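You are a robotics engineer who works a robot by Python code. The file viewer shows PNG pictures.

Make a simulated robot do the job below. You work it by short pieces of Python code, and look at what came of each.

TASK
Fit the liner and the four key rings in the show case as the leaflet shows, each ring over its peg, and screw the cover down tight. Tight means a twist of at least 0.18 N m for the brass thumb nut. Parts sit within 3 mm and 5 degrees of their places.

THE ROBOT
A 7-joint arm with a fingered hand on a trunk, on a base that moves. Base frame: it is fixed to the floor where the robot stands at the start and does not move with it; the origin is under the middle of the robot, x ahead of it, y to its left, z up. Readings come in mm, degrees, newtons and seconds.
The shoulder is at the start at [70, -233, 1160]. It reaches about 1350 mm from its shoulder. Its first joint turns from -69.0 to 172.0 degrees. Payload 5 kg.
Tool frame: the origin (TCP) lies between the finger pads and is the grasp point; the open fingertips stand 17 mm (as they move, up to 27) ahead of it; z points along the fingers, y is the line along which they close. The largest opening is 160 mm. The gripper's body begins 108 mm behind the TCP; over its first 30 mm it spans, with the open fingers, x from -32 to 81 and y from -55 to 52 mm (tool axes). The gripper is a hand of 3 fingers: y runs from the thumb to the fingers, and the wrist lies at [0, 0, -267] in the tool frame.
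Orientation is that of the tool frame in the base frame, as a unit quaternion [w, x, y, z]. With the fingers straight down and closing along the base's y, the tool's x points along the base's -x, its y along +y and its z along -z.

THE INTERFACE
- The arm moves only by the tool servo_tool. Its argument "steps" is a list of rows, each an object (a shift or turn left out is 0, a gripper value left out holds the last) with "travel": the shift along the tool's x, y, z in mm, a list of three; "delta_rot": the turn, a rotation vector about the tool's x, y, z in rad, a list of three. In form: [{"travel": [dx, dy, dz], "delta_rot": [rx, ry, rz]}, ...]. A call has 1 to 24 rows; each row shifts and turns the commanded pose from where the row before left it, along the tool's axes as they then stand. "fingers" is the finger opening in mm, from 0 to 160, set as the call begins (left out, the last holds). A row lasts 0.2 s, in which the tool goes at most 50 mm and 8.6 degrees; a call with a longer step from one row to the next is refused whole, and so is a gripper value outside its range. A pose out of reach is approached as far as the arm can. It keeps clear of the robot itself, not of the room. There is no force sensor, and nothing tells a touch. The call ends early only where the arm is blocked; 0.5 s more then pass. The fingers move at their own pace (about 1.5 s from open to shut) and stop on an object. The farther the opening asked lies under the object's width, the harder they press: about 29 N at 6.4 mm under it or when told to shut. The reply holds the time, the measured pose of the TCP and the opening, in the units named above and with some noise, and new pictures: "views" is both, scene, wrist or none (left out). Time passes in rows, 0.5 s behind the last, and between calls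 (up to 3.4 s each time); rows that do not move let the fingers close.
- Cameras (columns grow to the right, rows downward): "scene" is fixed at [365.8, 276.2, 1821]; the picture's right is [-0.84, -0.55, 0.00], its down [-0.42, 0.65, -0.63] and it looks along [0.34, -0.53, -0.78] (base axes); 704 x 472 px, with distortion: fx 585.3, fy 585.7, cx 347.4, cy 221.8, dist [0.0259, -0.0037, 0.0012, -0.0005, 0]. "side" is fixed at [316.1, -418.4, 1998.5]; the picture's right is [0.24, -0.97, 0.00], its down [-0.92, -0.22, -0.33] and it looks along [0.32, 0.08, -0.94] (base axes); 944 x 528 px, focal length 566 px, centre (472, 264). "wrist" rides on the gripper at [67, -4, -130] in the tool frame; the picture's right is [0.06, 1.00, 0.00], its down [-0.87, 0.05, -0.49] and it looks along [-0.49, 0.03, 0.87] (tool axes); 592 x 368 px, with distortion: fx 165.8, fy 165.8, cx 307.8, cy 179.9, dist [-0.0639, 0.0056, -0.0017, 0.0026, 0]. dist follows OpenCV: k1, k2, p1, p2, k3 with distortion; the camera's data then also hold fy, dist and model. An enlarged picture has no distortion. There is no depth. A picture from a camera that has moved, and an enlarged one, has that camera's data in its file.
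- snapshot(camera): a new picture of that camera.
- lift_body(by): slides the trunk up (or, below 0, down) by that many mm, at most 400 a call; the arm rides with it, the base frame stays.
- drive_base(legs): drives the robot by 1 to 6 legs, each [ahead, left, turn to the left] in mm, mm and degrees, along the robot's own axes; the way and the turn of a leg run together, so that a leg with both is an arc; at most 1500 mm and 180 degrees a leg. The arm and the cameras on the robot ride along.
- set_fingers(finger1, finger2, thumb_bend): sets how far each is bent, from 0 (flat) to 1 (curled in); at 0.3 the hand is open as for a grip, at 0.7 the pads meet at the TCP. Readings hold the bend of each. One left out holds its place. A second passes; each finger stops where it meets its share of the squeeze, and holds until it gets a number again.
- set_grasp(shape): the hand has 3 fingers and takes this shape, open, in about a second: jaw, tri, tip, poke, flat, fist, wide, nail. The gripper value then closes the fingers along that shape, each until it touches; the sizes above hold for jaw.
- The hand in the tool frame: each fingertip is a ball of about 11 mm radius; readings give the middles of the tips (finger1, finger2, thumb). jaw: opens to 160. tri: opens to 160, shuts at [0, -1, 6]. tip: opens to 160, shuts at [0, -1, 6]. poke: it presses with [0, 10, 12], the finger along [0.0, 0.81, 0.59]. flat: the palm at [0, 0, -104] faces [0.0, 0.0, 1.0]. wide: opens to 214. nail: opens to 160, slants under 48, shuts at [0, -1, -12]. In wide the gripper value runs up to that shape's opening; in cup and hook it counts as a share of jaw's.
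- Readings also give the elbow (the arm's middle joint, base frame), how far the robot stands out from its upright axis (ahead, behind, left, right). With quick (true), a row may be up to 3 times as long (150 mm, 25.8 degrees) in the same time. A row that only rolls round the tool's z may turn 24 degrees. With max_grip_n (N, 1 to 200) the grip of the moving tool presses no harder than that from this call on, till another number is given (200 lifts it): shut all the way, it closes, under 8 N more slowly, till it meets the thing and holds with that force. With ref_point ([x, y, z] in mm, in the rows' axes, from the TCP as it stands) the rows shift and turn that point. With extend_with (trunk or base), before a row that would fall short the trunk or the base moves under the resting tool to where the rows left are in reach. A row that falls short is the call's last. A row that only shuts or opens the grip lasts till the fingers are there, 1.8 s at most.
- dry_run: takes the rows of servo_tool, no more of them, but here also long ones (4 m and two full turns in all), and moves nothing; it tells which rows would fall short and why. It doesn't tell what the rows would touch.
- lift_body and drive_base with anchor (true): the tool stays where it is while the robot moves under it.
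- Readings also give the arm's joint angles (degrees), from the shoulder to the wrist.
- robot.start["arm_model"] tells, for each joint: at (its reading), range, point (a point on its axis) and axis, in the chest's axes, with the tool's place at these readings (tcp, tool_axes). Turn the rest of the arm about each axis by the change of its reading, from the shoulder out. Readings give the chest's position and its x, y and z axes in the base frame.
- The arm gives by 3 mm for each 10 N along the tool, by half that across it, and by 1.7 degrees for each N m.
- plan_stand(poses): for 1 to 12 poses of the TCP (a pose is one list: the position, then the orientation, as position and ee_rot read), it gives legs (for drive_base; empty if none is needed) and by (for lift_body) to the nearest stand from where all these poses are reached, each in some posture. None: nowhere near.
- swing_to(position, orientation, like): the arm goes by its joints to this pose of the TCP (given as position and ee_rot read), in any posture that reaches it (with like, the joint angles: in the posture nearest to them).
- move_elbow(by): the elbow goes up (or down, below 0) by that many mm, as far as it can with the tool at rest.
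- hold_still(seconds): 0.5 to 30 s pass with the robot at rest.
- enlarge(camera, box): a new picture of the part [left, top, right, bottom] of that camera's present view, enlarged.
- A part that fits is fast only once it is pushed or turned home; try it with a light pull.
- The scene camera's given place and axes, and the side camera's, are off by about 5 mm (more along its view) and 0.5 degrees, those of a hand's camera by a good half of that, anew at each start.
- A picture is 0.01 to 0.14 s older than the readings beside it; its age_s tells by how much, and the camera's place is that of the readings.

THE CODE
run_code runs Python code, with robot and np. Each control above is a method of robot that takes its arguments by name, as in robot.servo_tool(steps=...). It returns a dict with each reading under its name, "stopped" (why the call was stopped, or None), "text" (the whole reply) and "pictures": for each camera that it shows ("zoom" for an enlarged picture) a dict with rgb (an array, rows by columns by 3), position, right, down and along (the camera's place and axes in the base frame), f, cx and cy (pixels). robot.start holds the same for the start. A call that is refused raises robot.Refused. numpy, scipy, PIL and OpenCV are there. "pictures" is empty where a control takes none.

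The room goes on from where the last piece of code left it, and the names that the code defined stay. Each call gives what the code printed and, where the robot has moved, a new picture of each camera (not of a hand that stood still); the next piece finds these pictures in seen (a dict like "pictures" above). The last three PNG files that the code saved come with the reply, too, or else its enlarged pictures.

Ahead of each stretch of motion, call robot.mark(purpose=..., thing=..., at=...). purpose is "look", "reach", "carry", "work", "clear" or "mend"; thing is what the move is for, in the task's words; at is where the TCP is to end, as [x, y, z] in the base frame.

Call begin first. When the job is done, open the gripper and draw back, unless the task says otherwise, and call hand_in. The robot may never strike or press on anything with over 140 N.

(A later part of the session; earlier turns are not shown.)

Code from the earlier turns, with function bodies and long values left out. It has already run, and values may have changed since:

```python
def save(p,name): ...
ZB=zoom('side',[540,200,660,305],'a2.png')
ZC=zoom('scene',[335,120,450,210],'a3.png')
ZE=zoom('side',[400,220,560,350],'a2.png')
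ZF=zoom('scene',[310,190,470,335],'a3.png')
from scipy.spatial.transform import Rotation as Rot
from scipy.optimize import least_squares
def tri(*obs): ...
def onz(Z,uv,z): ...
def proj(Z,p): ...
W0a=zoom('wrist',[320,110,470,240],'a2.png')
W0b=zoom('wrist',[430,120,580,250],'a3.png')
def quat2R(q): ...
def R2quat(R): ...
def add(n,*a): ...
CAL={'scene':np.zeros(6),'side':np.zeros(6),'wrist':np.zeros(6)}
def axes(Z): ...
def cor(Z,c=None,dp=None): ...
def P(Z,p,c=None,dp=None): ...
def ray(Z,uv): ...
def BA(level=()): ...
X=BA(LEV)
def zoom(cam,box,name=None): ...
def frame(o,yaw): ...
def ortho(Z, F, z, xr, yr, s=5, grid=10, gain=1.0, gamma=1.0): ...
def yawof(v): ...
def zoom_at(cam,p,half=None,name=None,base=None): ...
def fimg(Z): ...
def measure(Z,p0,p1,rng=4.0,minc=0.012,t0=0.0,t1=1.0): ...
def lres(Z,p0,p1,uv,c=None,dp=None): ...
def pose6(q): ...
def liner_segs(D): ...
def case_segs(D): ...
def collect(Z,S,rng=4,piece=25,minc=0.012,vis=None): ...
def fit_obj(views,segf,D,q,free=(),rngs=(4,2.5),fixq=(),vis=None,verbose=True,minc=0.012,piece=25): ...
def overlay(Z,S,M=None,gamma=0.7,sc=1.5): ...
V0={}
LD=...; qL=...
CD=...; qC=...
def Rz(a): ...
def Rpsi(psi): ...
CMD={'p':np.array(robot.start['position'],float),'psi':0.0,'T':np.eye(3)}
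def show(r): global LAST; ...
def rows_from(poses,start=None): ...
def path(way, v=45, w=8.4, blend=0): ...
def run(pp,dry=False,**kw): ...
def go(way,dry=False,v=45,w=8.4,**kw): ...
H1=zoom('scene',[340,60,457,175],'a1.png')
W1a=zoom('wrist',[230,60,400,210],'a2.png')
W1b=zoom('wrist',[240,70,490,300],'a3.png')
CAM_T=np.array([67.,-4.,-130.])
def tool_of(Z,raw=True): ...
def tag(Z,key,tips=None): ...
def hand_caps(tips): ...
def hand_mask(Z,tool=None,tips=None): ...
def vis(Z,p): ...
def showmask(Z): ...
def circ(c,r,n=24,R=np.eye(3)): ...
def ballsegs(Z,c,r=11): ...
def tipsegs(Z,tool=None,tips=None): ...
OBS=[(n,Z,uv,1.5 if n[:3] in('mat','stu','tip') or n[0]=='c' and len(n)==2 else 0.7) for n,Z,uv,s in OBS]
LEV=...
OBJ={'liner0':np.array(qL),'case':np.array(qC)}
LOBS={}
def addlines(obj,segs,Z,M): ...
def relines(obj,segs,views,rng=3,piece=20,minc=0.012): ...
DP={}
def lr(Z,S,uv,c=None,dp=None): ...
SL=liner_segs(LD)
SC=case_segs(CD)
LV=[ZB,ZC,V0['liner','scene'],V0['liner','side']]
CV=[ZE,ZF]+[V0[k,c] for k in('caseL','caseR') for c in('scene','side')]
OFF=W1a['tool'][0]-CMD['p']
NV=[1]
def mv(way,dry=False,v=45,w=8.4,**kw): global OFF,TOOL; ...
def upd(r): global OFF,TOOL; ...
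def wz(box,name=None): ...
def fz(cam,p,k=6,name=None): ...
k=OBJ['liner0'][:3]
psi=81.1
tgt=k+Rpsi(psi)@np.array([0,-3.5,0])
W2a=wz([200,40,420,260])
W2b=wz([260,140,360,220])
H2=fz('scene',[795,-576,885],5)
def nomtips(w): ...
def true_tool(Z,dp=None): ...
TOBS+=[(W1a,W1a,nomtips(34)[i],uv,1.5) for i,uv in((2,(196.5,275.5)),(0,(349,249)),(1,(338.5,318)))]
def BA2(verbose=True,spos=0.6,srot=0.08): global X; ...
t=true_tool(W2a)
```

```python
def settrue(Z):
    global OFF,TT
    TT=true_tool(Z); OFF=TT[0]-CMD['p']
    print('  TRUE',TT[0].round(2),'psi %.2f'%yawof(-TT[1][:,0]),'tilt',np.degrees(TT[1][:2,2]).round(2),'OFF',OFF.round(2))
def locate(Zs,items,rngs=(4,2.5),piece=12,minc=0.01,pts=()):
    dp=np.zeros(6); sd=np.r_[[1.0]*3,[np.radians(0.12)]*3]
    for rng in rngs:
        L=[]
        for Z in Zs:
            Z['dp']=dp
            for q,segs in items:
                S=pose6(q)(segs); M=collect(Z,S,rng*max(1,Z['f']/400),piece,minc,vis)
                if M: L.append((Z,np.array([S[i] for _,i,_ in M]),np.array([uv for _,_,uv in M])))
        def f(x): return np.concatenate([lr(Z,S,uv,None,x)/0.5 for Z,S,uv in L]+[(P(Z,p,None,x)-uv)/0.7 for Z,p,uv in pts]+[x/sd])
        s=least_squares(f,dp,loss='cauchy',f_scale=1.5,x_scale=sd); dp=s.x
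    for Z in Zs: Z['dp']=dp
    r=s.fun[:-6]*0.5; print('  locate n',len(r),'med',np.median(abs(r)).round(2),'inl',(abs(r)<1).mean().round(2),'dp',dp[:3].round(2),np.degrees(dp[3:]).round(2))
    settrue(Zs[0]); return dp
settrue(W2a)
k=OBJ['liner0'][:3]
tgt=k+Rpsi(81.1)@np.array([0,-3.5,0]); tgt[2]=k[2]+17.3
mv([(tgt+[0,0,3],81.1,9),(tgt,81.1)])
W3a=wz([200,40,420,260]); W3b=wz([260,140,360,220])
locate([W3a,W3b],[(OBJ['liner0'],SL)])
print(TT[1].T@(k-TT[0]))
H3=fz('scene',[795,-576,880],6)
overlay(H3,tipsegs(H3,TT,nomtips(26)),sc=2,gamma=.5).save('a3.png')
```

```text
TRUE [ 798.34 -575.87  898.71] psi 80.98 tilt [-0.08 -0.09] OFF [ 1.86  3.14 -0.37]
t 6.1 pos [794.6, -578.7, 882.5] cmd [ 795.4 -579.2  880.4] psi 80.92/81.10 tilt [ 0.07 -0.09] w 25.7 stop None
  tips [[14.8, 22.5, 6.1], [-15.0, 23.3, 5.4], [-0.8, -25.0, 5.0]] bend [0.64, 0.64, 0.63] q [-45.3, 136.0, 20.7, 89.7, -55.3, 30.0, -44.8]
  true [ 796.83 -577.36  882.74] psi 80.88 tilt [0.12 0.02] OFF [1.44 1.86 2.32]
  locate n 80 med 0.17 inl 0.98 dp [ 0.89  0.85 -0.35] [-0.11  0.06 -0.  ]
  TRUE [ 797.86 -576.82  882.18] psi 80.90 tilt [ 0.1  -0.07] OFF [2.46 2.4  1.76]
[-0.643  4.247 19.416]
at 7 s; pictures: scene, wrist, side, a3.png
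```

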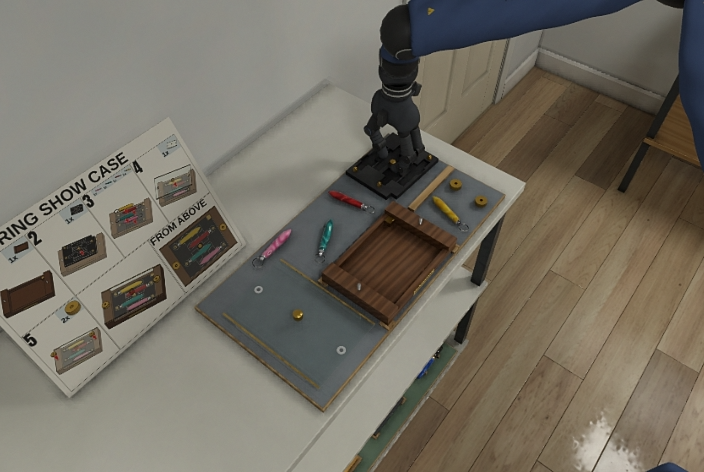

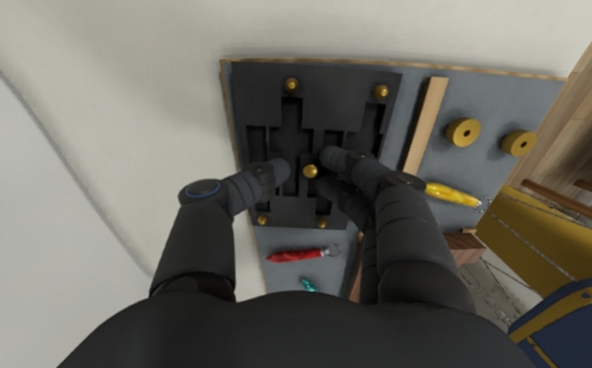

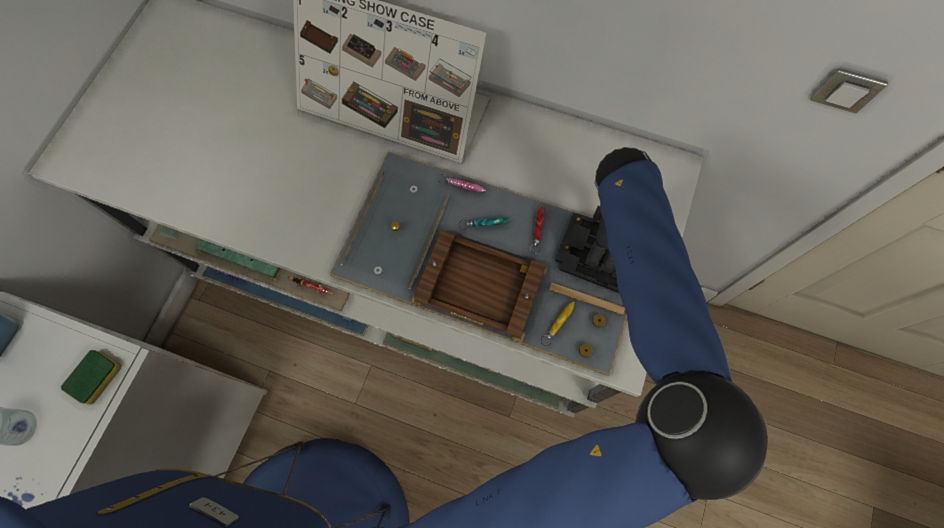

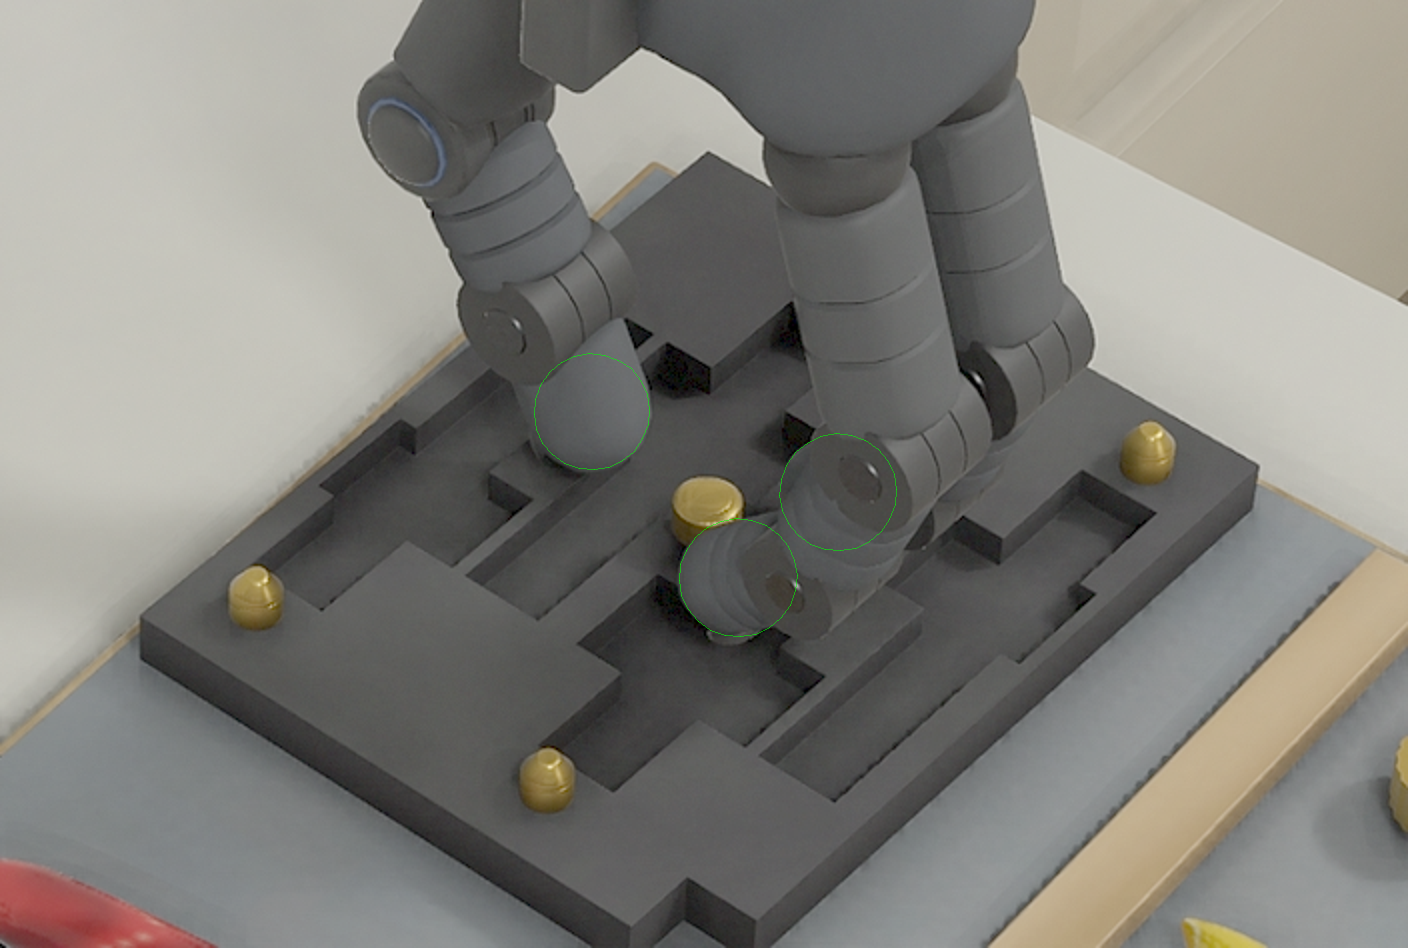

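```python
def in_tool(Z,uv,t):
    o,d=ray(Z,uv); return t[1].T@(o-t[0]),t[1].T@d
t2=true_tool(W2b)
def atx(od,x): o,d=od; return o+d*(x-o[0])/d[0]
for nm,Z,uv,t,xs in [('f1 distal hub',W2b,(531,66.5),t2,(25,26.5,28)),('f2 distal hub',W2b,(495,221.5),t2,(-5,-3.5,-2)),('th distal hub',W2b,(55,129),t2,(11,13,15)),
   ('f2 distal hub -x',H3,(391.5,296.5),TT,(-25,-26.5,-28)),('f2 mid hub -x',H3,(430,238),TT,(-26.5,-28)),('th distal hub -x',H3,(252,165),TT,(-11,-13,-15)),('f2 nail',H3,(362,321),TT,(-15,-19)),('th nail',H3,(272,231),TT,(0,-4))]:
    print(nm,[atx(in_tool(Z,uv,t),x).round(1).tolist() for x in xs])
W4a=wz([200,40,420,260]); W4b=wz([260,140,360,220])
for Z in (W4a,W4b): print(Z['position'])
locate([W4a,W4b],[(OBJ['liner0'],SL)])
print(LAST['text'])
overlay(W4b,tipsegs(W4b,TT,nomtips(26)),sc=2,gamma=.5).save('a2.png')
S4=fz('side',[795,-576,880],6,'a3.png')
```

```text
f1 distal hub [[25.0, 42.8, -6.8], [26.5, 41.3, -11.1], [28.0, 39.7, -15.4]]
f2 distal hub [[-5.0, 42.0, -9.6], [-3.5, 41.0, -12.0], [-2.0, 40.1, -14.5]]
th distal hub [[11.0, -38.1, -13.7], [13.0, -36.9, -17.8], [15.0, -35.7, -21.9]]
f2 distal hub -x [[-25.0, 40.4, -9.5], [-26.5, 41.4, -11.3], [-28.0, 42.5, -13.2]]
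f2 mid hub -x [[-26.5, 55.7, -50.8], [-28.0, 56.7, -52.6]]
th distal hub -x [[-11.0, -38.5, -15.7], [-13.0, -36.9, -18.2], [-15.0, -35.4, -20.6]]
f2 nail [[-15.0, 20.9, 24.7], [-19.0, 23.8, 19.6]]
th nail [[0.0, -35.9, 25.5], [-4.0, -32.8, 20.5]]
[ 790.1 -644.4 1012.4]
[ 790.1 -644.4 1012.4]
  locate n 82 med 0.17 inl 0.96 dp [ 1.05  0.86 -0.39] [-0.12  0.01  0.05]
  TRUE [ 798.2  -576.9   881.96] psi 80.97 tilt [ 0.22 -0.07] OFF [2.8  2.33 1.54]
t: 6.1
position: [794.6, -578.7, 882.5]
ee_rot: [0.0, -0.649, 0.761, -0.001]
width: 25.7
shape: tri
bend: [0.64, 0.64, 0.63]
fingertips: [[14.8, 22.5, 6.1], [-15.0, 23.3, 5.4], [-0.8, -25.0, 5.0]]
joint angles: [-45.3, 136.0, 20.7, 89.7, -55.3, 30.0, -44.8]
elbow: [387.9, -613.3, 1425.3]
joints allow a turn about the tool's z of: [220.0, -130.0]
trunk travel left (down, up): [-550.0, 390.0]
robot x, y, heading: [-1.5, 1.2, -0.1]
stands out: [874.0, 280.0, 280.0, 716.0]
chest position: [5.5, -5.0, 1158.3]
chest axes: [[1.0, 0.0, -0.0039], [0.0, 1.0, 0.005], [0.0039, -0.005, 1.0]]
at 7 s; pictures: a2.png, a3.png
```

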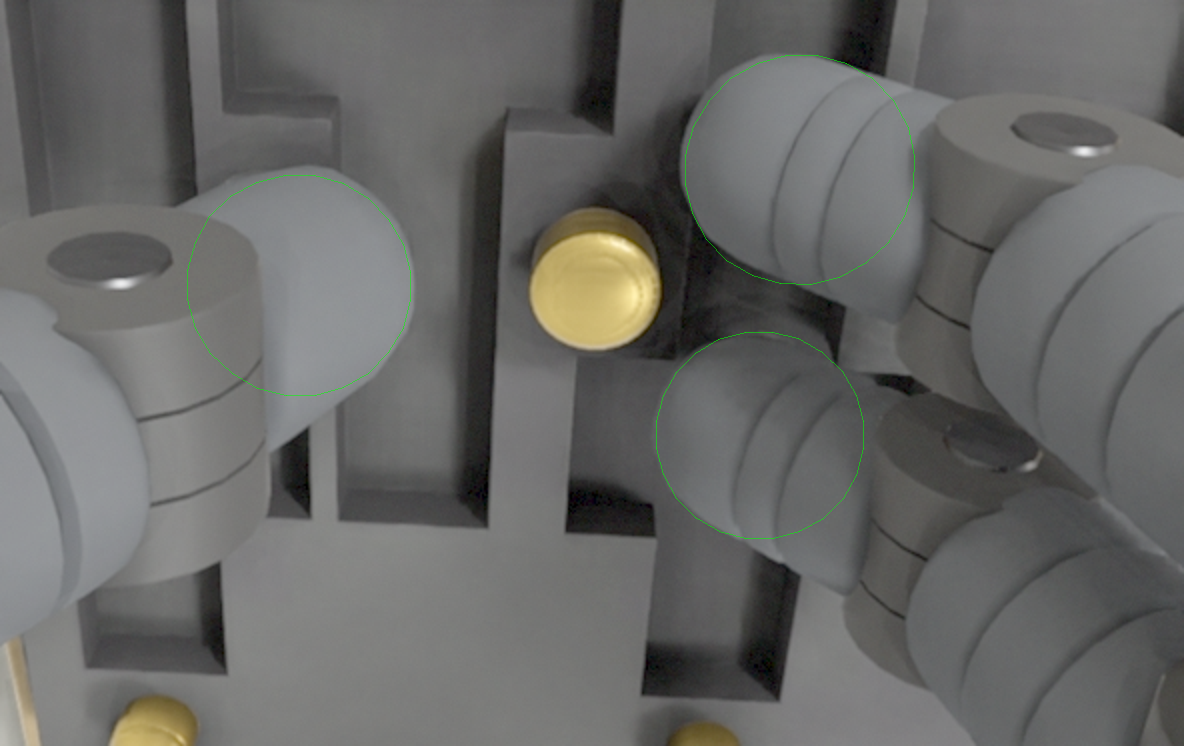

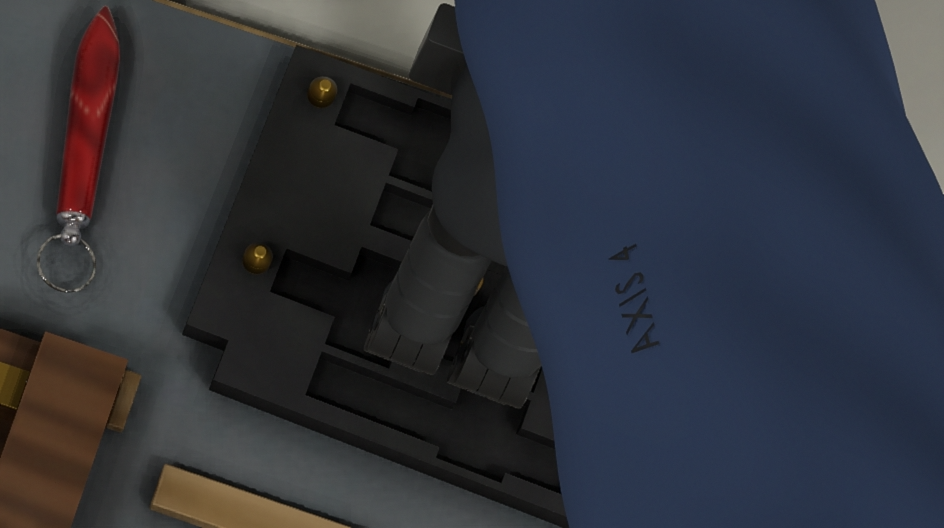

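```python
tgt=k+Rpsi(81.1)@np.array([0,-3.5,0]); tgt[2]=k[2]+17.2
mv([(tgt,81.1)])
def wpair(): return [wz([200,40,420,260]),wz([260,140,360,220])]
W5=wpair(); locate(W5,[(OBJ['liner0'],SL)]); rel=TT[1].T@(k-TT[0]); print(rel)
overlay(W5[1],tipsegs(W5[1],TT,nomtips(26)),sc=2,gamma=.5).save('a1.png')
def grip(w,n=1,**kw):
    r=robot.servo_tool(steps=[{'travel':[0,0,0]}]*n,fingers=w,views='wrist',**kw); show(r); 
    global TOOL
    TOOL=tool_of(r['pictures']['wrist']); NV[0]+=1; return r
if abs(rel[0])<1 and abs(rel[1]-3.5)<1.3 and rel[2]<18.3:
    grip(0,max_grip_n=15)
    W6=wpair(); locate(W6,[(OBJ['liner0'],SL)]); print(TT[1].T@(k-TT[0]))
    overlay(W6[1],tipsegs(W6[1],TT),sc=2,gamma=.5).save('a2.png')
    H6=fz('scene',[795,-576,880],6); overlay(H6,pose6(OBJ['liner0'])(SL),sc=2,gamma=.5).save('a3.png')
```

```text
t 7.5 pos [794.3, -578.4, 882.2] cmd [ 794.5 -578.4  878.4] psi 80.75/81.10 tilt [ 0.55 -0.29] w 25.9 stop None
  tips [[14.8, 22.5, 6.1], [-15.0, 23.3, 5.4], [-0.8, -25.0, 5.0]] bend [0.64, 0.64, 0.63] q [-45.2, 135.8, 20.8, 90.1, -55.1, 29.5, -44.5]
  true [ 796.55 -577.02  881.56] psi 80.83 tilt [ 0.5  -0.09] OFF [2.1  1.39 3.14]
  locate n 77 med 0.17 inl 0.97 dp [0.77 0.5  0.43] [-0.05 -0.01  0.  ]
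  TRUE [ 797.35 -576.65  881.93] psi 80.84 tilt [ 0.51 -0.14] OFF [2.89 1.76 3.51]
[-0.546  3.852 19.137]
at 7 s; pictures: scene, wrist, side, a1.png
```

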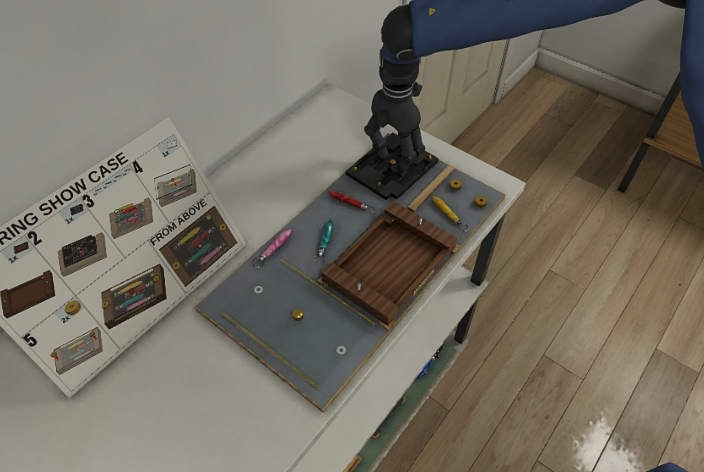

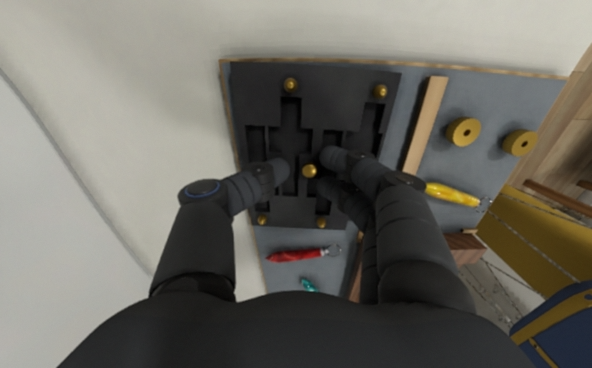

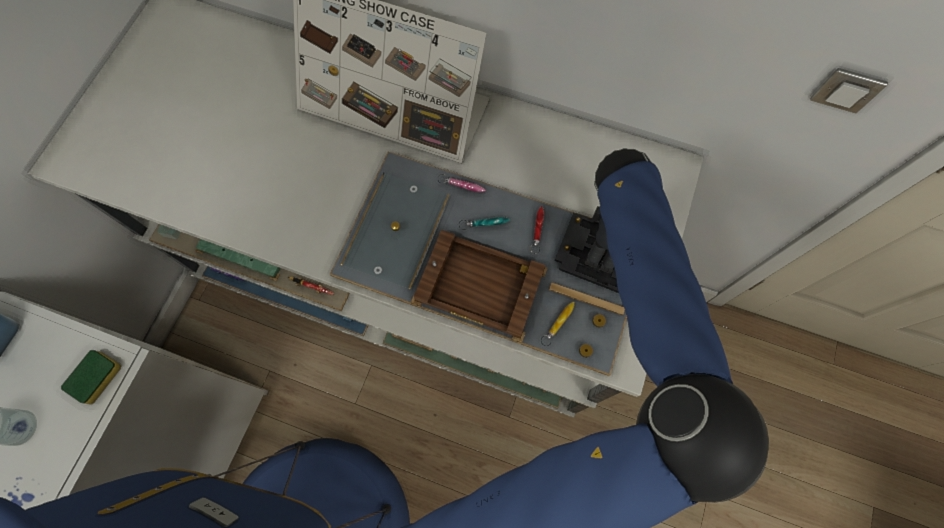

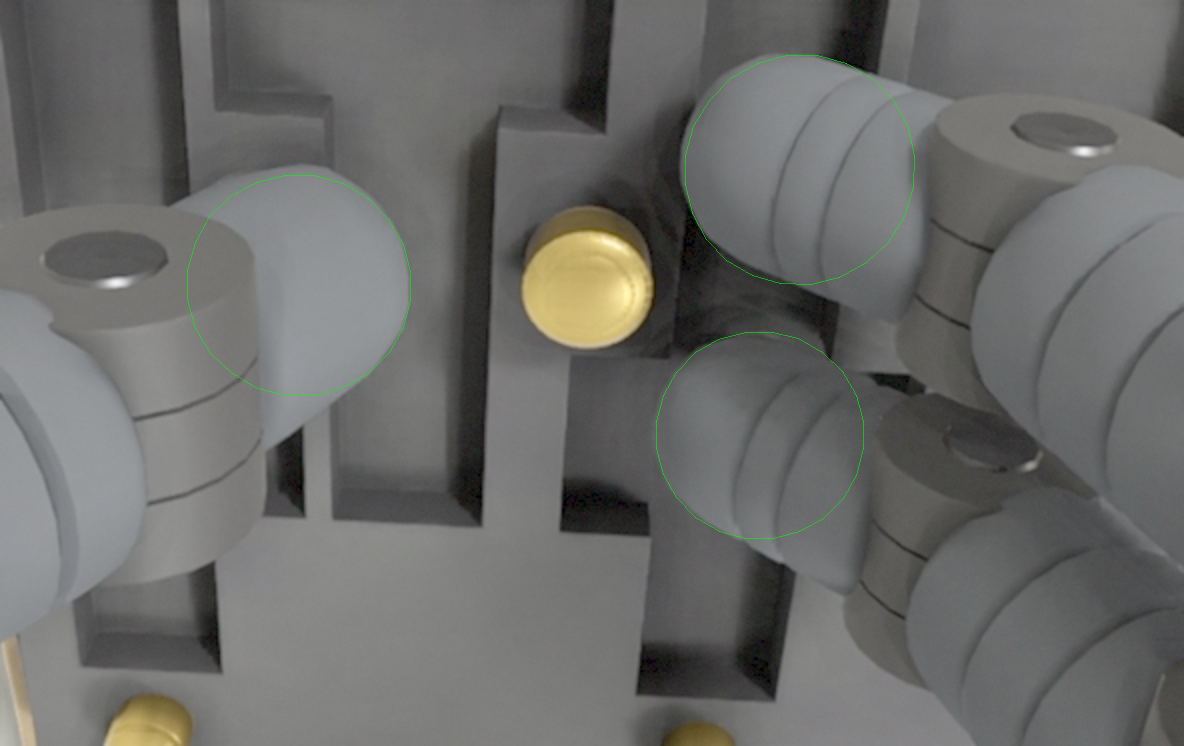

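```python
CMD['al']=0.0; CMD['be']=0.0
def Rful(psi,al=0,be=0): return Rpsi(psi)@Rot.from_euler('x',al,degrees=True).as_matrix()@Rot.from_euler('y',be,degrees=True).as_matrix()
def cur(): return CMD['p'],Rful(CMD['psi'],CMD['al'],CMD['be'])
def W(p,psi=None,al=None,be=None,v=45,w=8.3,n=None): return dict(p=p,psi=psi,al=al,be=be,v=v,w=w,n=n)
def path(way):
    out=[];s=np.r_[CMD['p'],CMD['psi'],CMD['al'],CMD['be']]
    for it in way:
        e=s.copy()
        if it['p'] is not None: e[:3]=np.array(it['p'],float)-OFF
        for i,kk in((3,'psi'),(4,'al'),(5,'be')):
            if it[kk] is not None: e[i]=it[kk]
        n=it['n'] or max(1,int(np.ceil(max(np.linalg.norm(e[:3]-s[:3])/it['v'],np.linalg.norm(e[3:]-s[3:])/it['w']))))
        out+=[s+(e-s)*j/n for j in range(1,n+1)];s=e
    return out
def run(pp,dry=False,**kw):
    global TOOL
    mk=lambda ch: rows_from([(s[:3],Rful(*s[3:])) for s in ch],cur())
    if dry:
        r=robot.dry_run(steps=mk(pp));print(r['text']);return r
    while pp:
        ch,pp=pp[:24],pp[24:]
        r=robot.servo_tool(steps=mk(ch),views='none' if pp else 'wrist',**kw)
        s=ch[-1];CMD.update(p=s[:3].copy(),psi=s[3],al=s[4],be=s[5]); show(r)
        if r['stopped']: print('STOPPED',r['text']);break
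    NV[0]+=1
    if 'wrist' in r['pictures']:
        TOOL=tool_of(r['pictures']['wrist']); print('  cam-tool',TOOL[0].round(1),'off',(TOOL[0]-CMD['p']).round(1))
    return r
def mv(*way,**kw): return run(path(way),**kw)
OFF=np.array([2.3,2.6,0.3])
tgt=k+Rpsi(81.1)@np.array([0,-4.2,0]); tgt[2]=k[2]+23.0
mv(W(CMD['p']+OFF+[0,0,5]),W(tgt,al=-4))
W6=wpair(); locate(W6,[(OBJ['liner0'],SL)]); print(Rpsi(81.1).T@(k-TT[0]))
```

```text
t 8.4 pos [794.7, -577.4, 887.4] cmd [ 795.6 -578.8  885.5] psi 80.83/81.10 tilt [-3.76  0.71] w 26.5 stop None
  tips [[14.8, 22.5, 6.1], [-15.0, 23.3, 5.4], [-0.8, -25.0, 5.0]] bend [0.64, 0.64, 0.63] q [-46.7, 138.4, 20.2, 86.5, -57.2, 35.3, -46.6]
  cam-tool [ 797.3 -575.7  886.8] off [1.7 3.1 1.3]
  locate n 80 med 0.15 inl 0.99 dp [ 0.24 -0.17 -0.59] [-0.15  0.05 -0.12]
  TRUE [ 797.57 -576.17  885.99] psi 80.85 tilt [-3.78  0.71] OFF [1.92 2.62 0.54]
[-0.039  3.826 23.237]
at 8 s; pictures: scene, wrist, side, 074_zoom.png, 075_zoom.png
```

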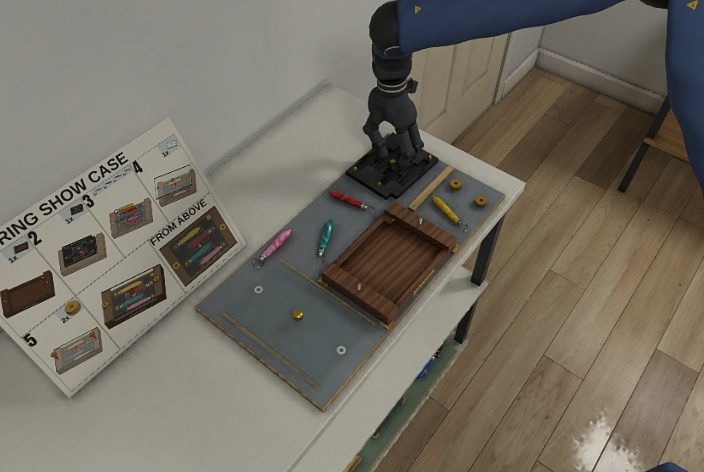

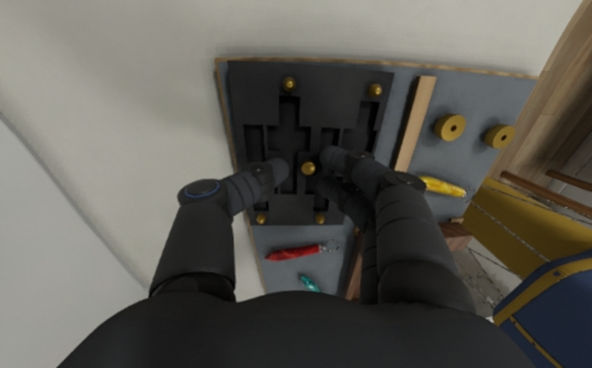

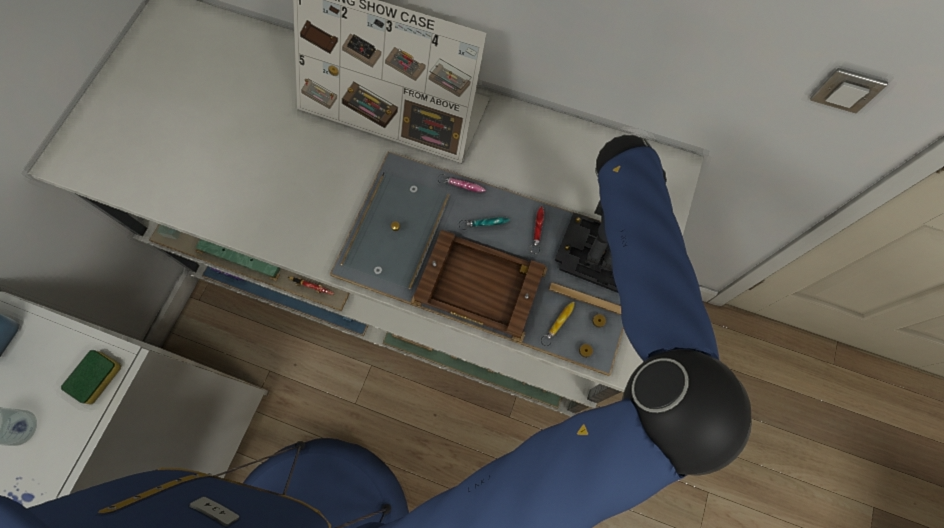

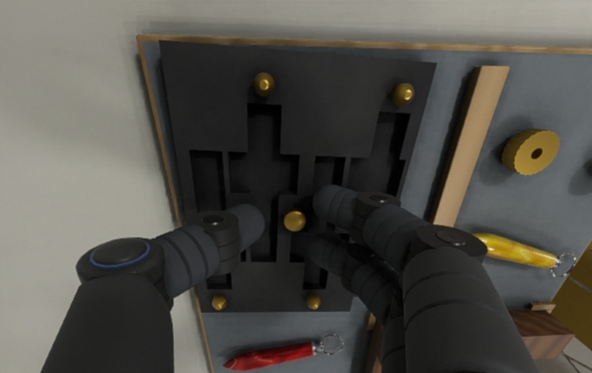

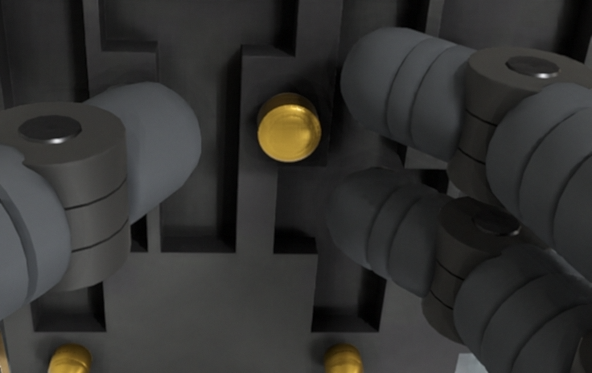

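```python
tgt=k+Rpsi(81.1)@np.array([0,-4.0,0]); tgt[2]=k[2]+18.3
mv(W(None),W(None),W(tgt,n=2),fingers=8,max_grip_n=15)
W7=wpair(); locate(W7,[(OBJ['liner0'],SL)]); print(Rpsi(81.1).T@(k-TT[0]))
overlay(W7[1],tipsegs(W7[1],TT),sc=2,gamma=.5).save('a1.png')
H7=fz('scene',[795,-576,880],6); overlay(H7,tipsegs(H7,TT),sc=2,gamma=.5).save('a3.png')
```

```text
t 10.3 pos [794.0, -577.3, 881.8] cmd [ 795.8 -578.8  880.5] psi 80.99/81.10 tilt [-3.76  0.7 ] w 7.4 stop None
  tips [[15.4, 12.5, 5.9], [-14.6, 12.7, 6.1], [0.4, -16.5, 5.9]] bend [0.69, 0.69, 0.68] q [-47.1, 138.3, 20.2, 86.5, -56.9, 35.1, -46.5]
  cam-tool [ 797.3 -575.6  880.8] off [1.4 3.1 0.3]
  locate n 68 med 0.16 inl 0.94 dp [ 0.29 -0.16  0.22] [-0.04 -0.03  0.03]
  TRUE [ 797.58 -575.89  880.94] psi 80.87 tilt [-3.92  0.74] OFF [1.76 2.89 0.42]
[ 0.242  3.791 18.188]
at 10 s; pictures: scene, wrist, side, a1.png, a3.png
```

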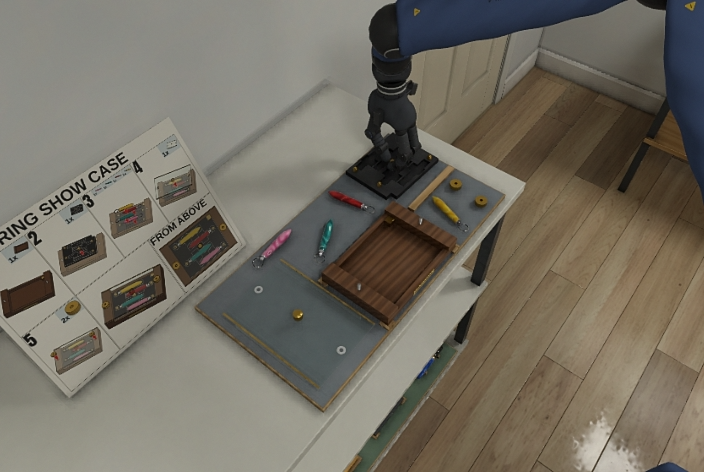

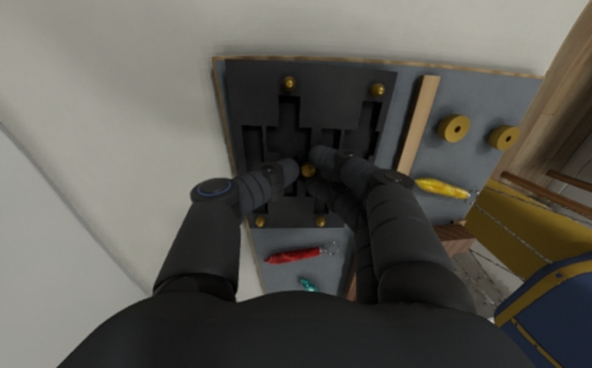

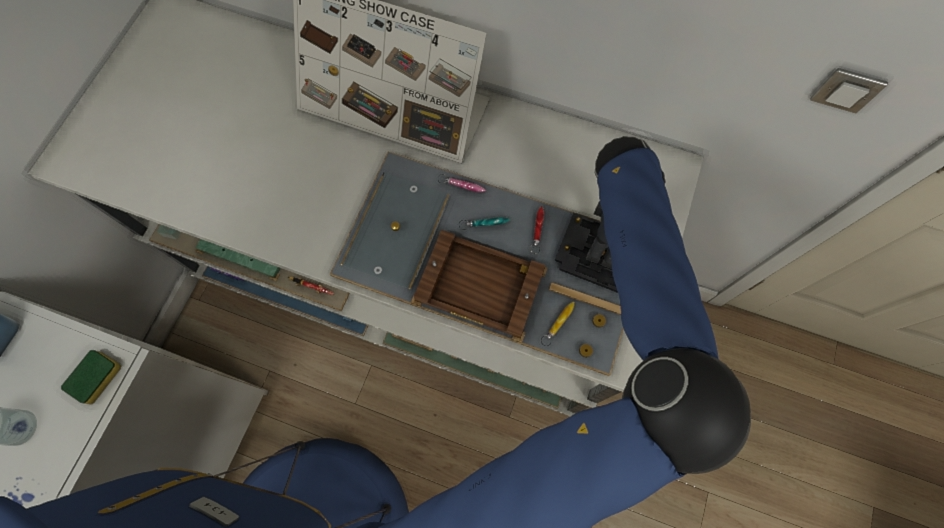

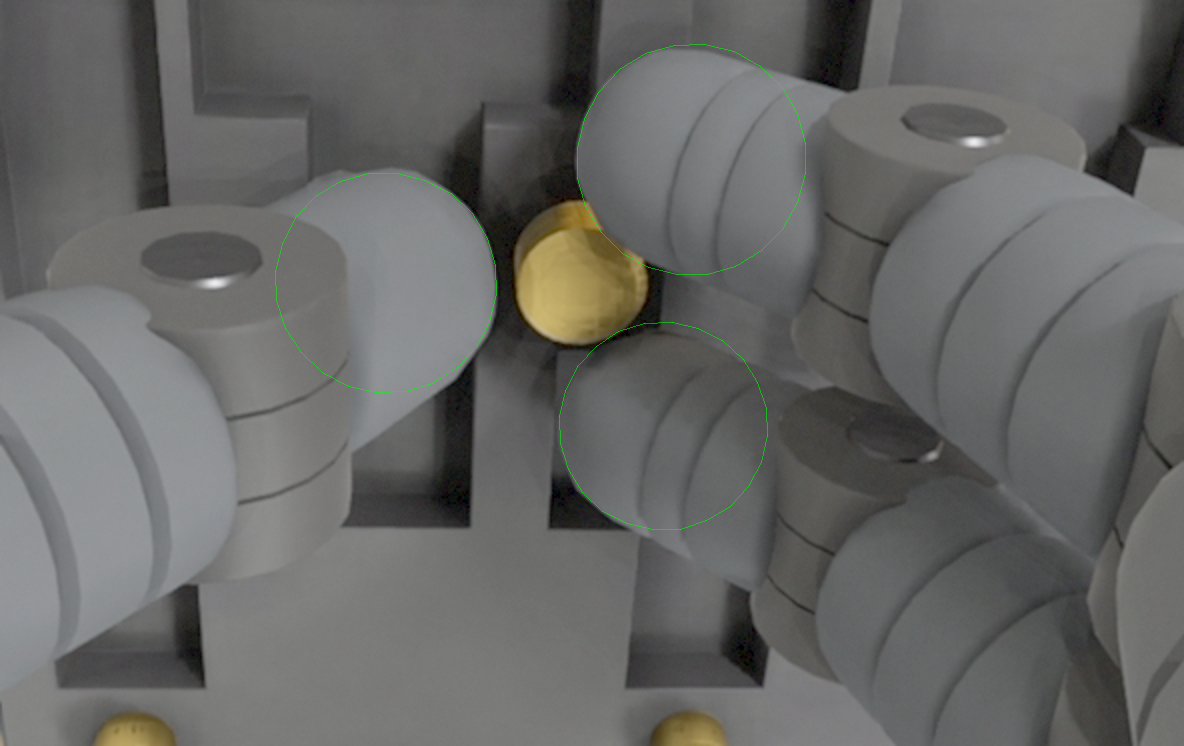

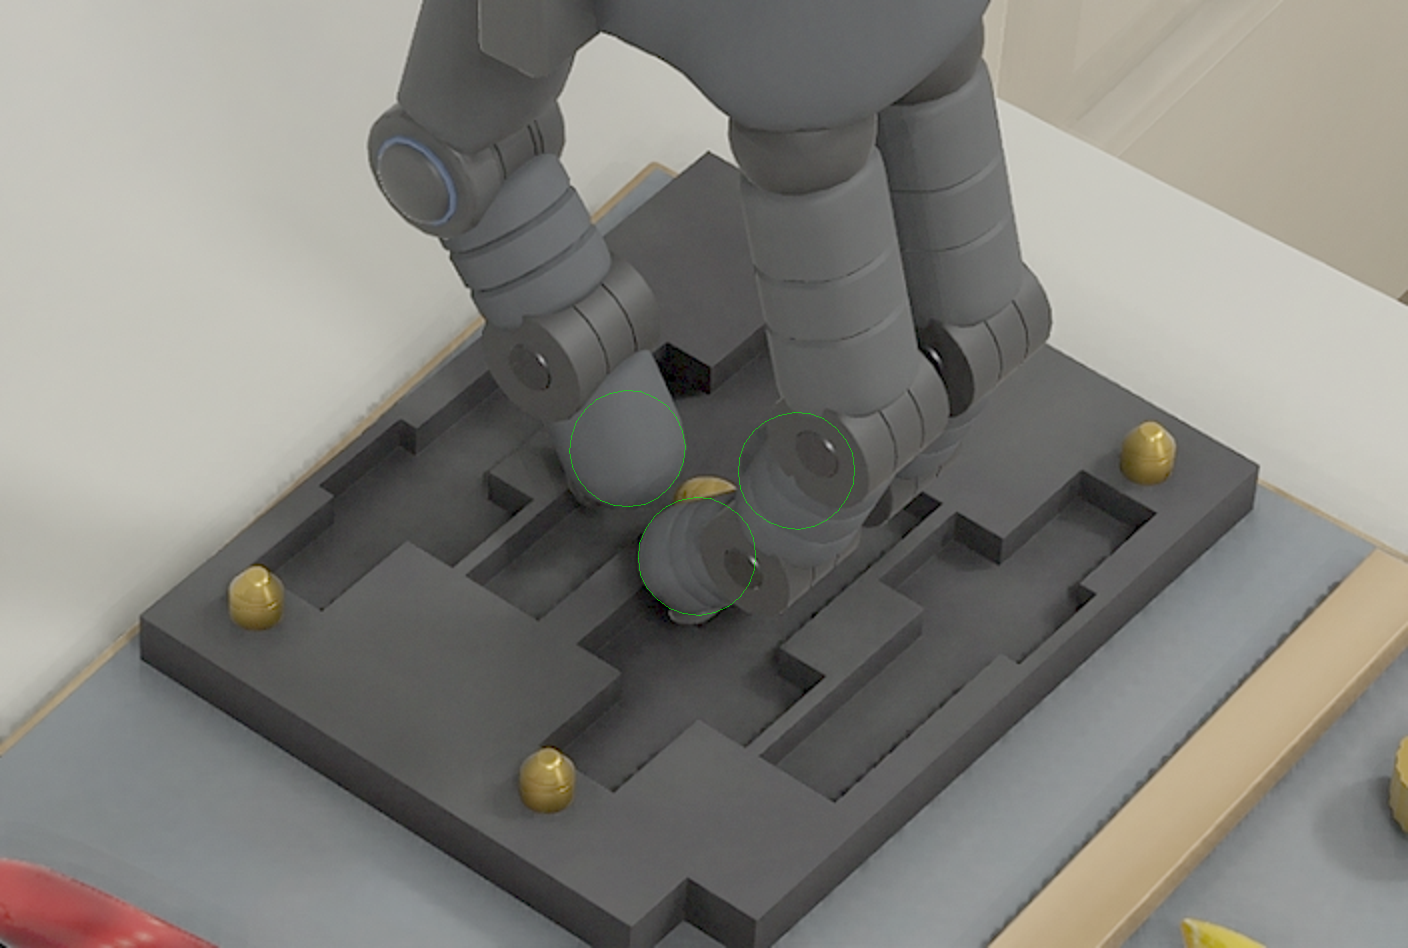

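```python
grip(0,max_grip_n=15)
W8=wpair(); locate(W8,[(OBJ['liner0'],SL)]); print(Rpsi(81.1).T@(k-TT[0]))
overlay(W8[1],tipsegs(W8[1],TT),sc=2,gamma=.5).save('a1.png')
H8=fz('scene',[795,-576,880],6); S8=fz('side',[795,-576,880],6)
q8,_,_=fit_obj([H8],liner_segs,LD,OBJ['liner0'],fixq=(2,),vis=vis)
T8=TT
```

```text
t 12.4 pos [795.3, -577.1, 881.9] cmd [ 795.8 -578.8  880.5] psi 80.99/81.10 tilt [-3.76  0.7 ] w 0.0 stop None
  tips [[15.0, 4.8, 4.0], [-15.6, 4.5, 3.0], [0.1, -4.2, 1.7]] bend [0.72, 0.72, 0.72] q [-47.0, 138.3, 20.2, 86.7, -56.9, 35.0, -46.4]
  locate n 31 med 0.33 inl 0.87 dp [2.11 0.18 0.18] [-0.07  0.   -0.07]
  TRUE [ 798.26 -575.88  881.58] psi 80.83 tilt [-3.78  0.73] OFF [2.43 2.91 1.06]
[ 0.361  4.458 18.827]
n 20 med|r| 0.12 inl 0.8 q [ 792.65 -575.56  862.75   -8.84] {}
at 12 s; pictures: scene, wrist, side, a1.png
```

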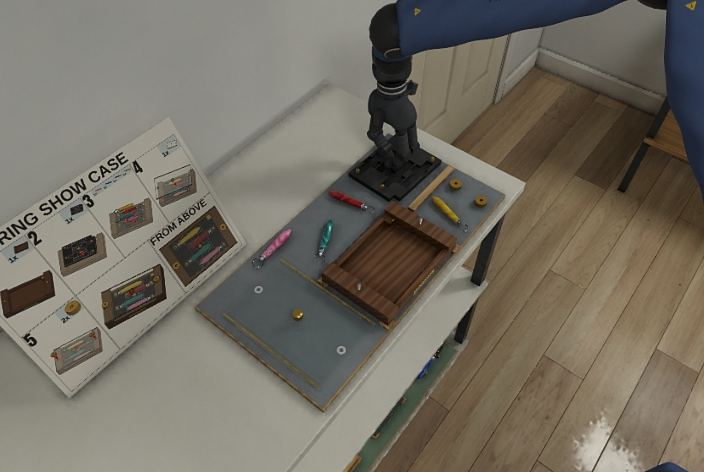

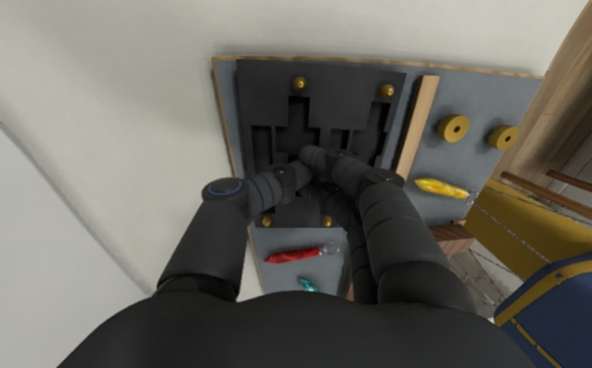

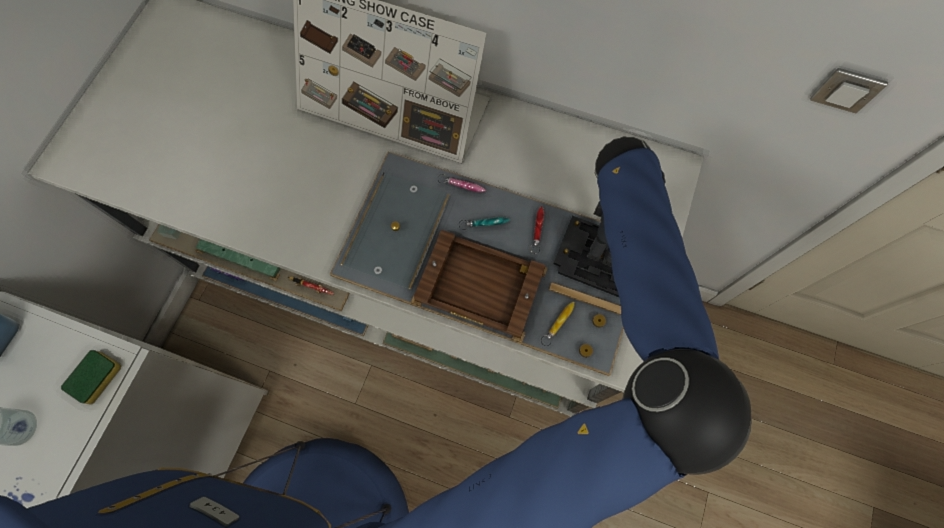

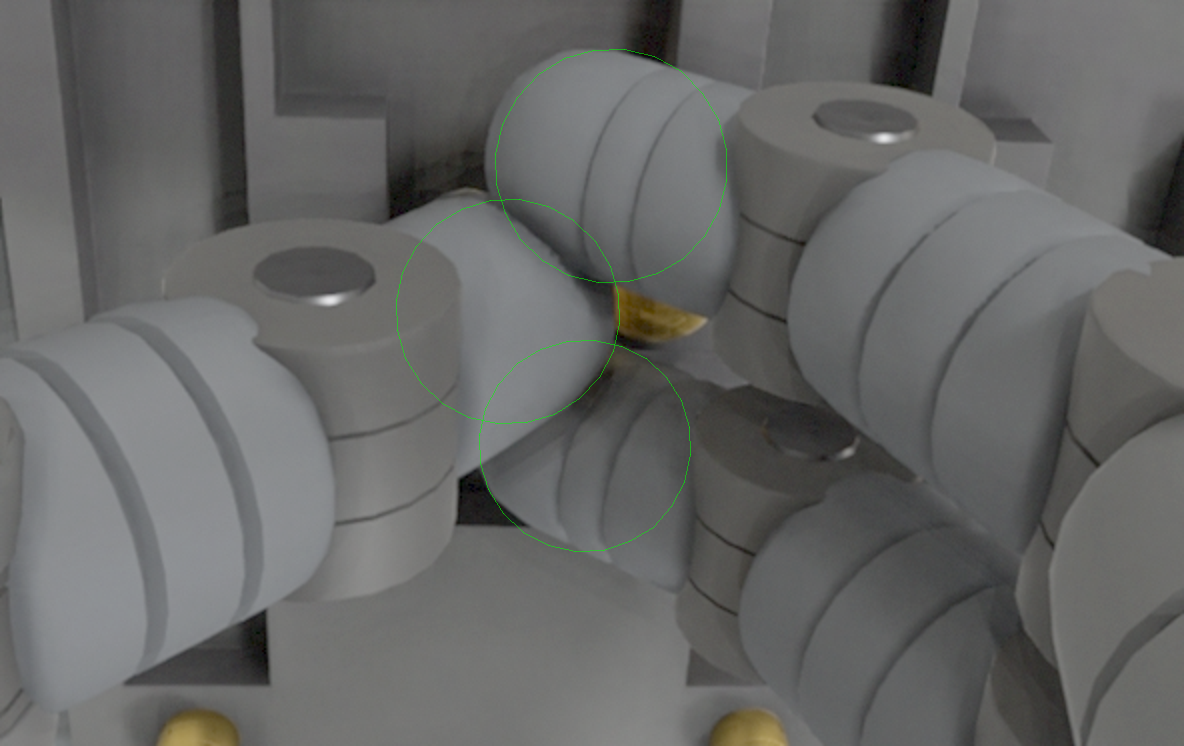

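```python
q0=OBJ['liner0'].copy(); q0[:3]+=Rpsi(81.1)@np.array([0,8,0])
q8,_,_=fit_obj([H8,S8],liner_segs,LD,np.r_[q0,0,0],vis=vis,rngs=(8,4,2.5))
overlay(H8,pose6(q8)(SL),sc=2,gamma=.5).save('a1.png'); print(Rpsi(81.1).T@(q8[:3]-TT[0]))
overlay(S8,pose6(q8)(SL),sc=1.5,gamma=.5).save('a2.png')
print(LAST['text'])
```

```text
n 65 med|r| 0.12 inl 0.98 q [ 785.43 -574.3   862.83   -8.8     0.09    0.06] {}
[ 0.432 12.918 18.751]
t: 12.4
position: [795.3, -577.1, 881.9]
ee_rot: [-0.021, -0.649, 0.76, 0.026]
width: 0.0
shape: tri
bend: [0.72, 0.72, 0.72]
fingertips: [[15.0, 4.8, 4.0], [-15.6, 4.5, 3.0], [0.1, -4.2, 1.7]]
joint angles: [-47.0, 138.3, 20.2, 86.7, -56.9, 35.0, -46.4]
elbow: [406.0, -596.4, 1425.0]
joints allow a turn about the tool's z of: [230.0, -130.0]
trunk travel left (down, up): [-550.0, 390.0]
robot x, y, heading: [-1.5, 1.2, -0.1]
stands out: [872.0, 280.0, 280.0, 699.0]
chest position: [6.0, -5.1, 1158.2]
chest axes: [[1.0, 0.0, -0.0043], [0.0, 1.0, 0.0052], [0.0043, -0.0052, 1.0]]
at 12 s; pictures: a1.png, a2.png
```

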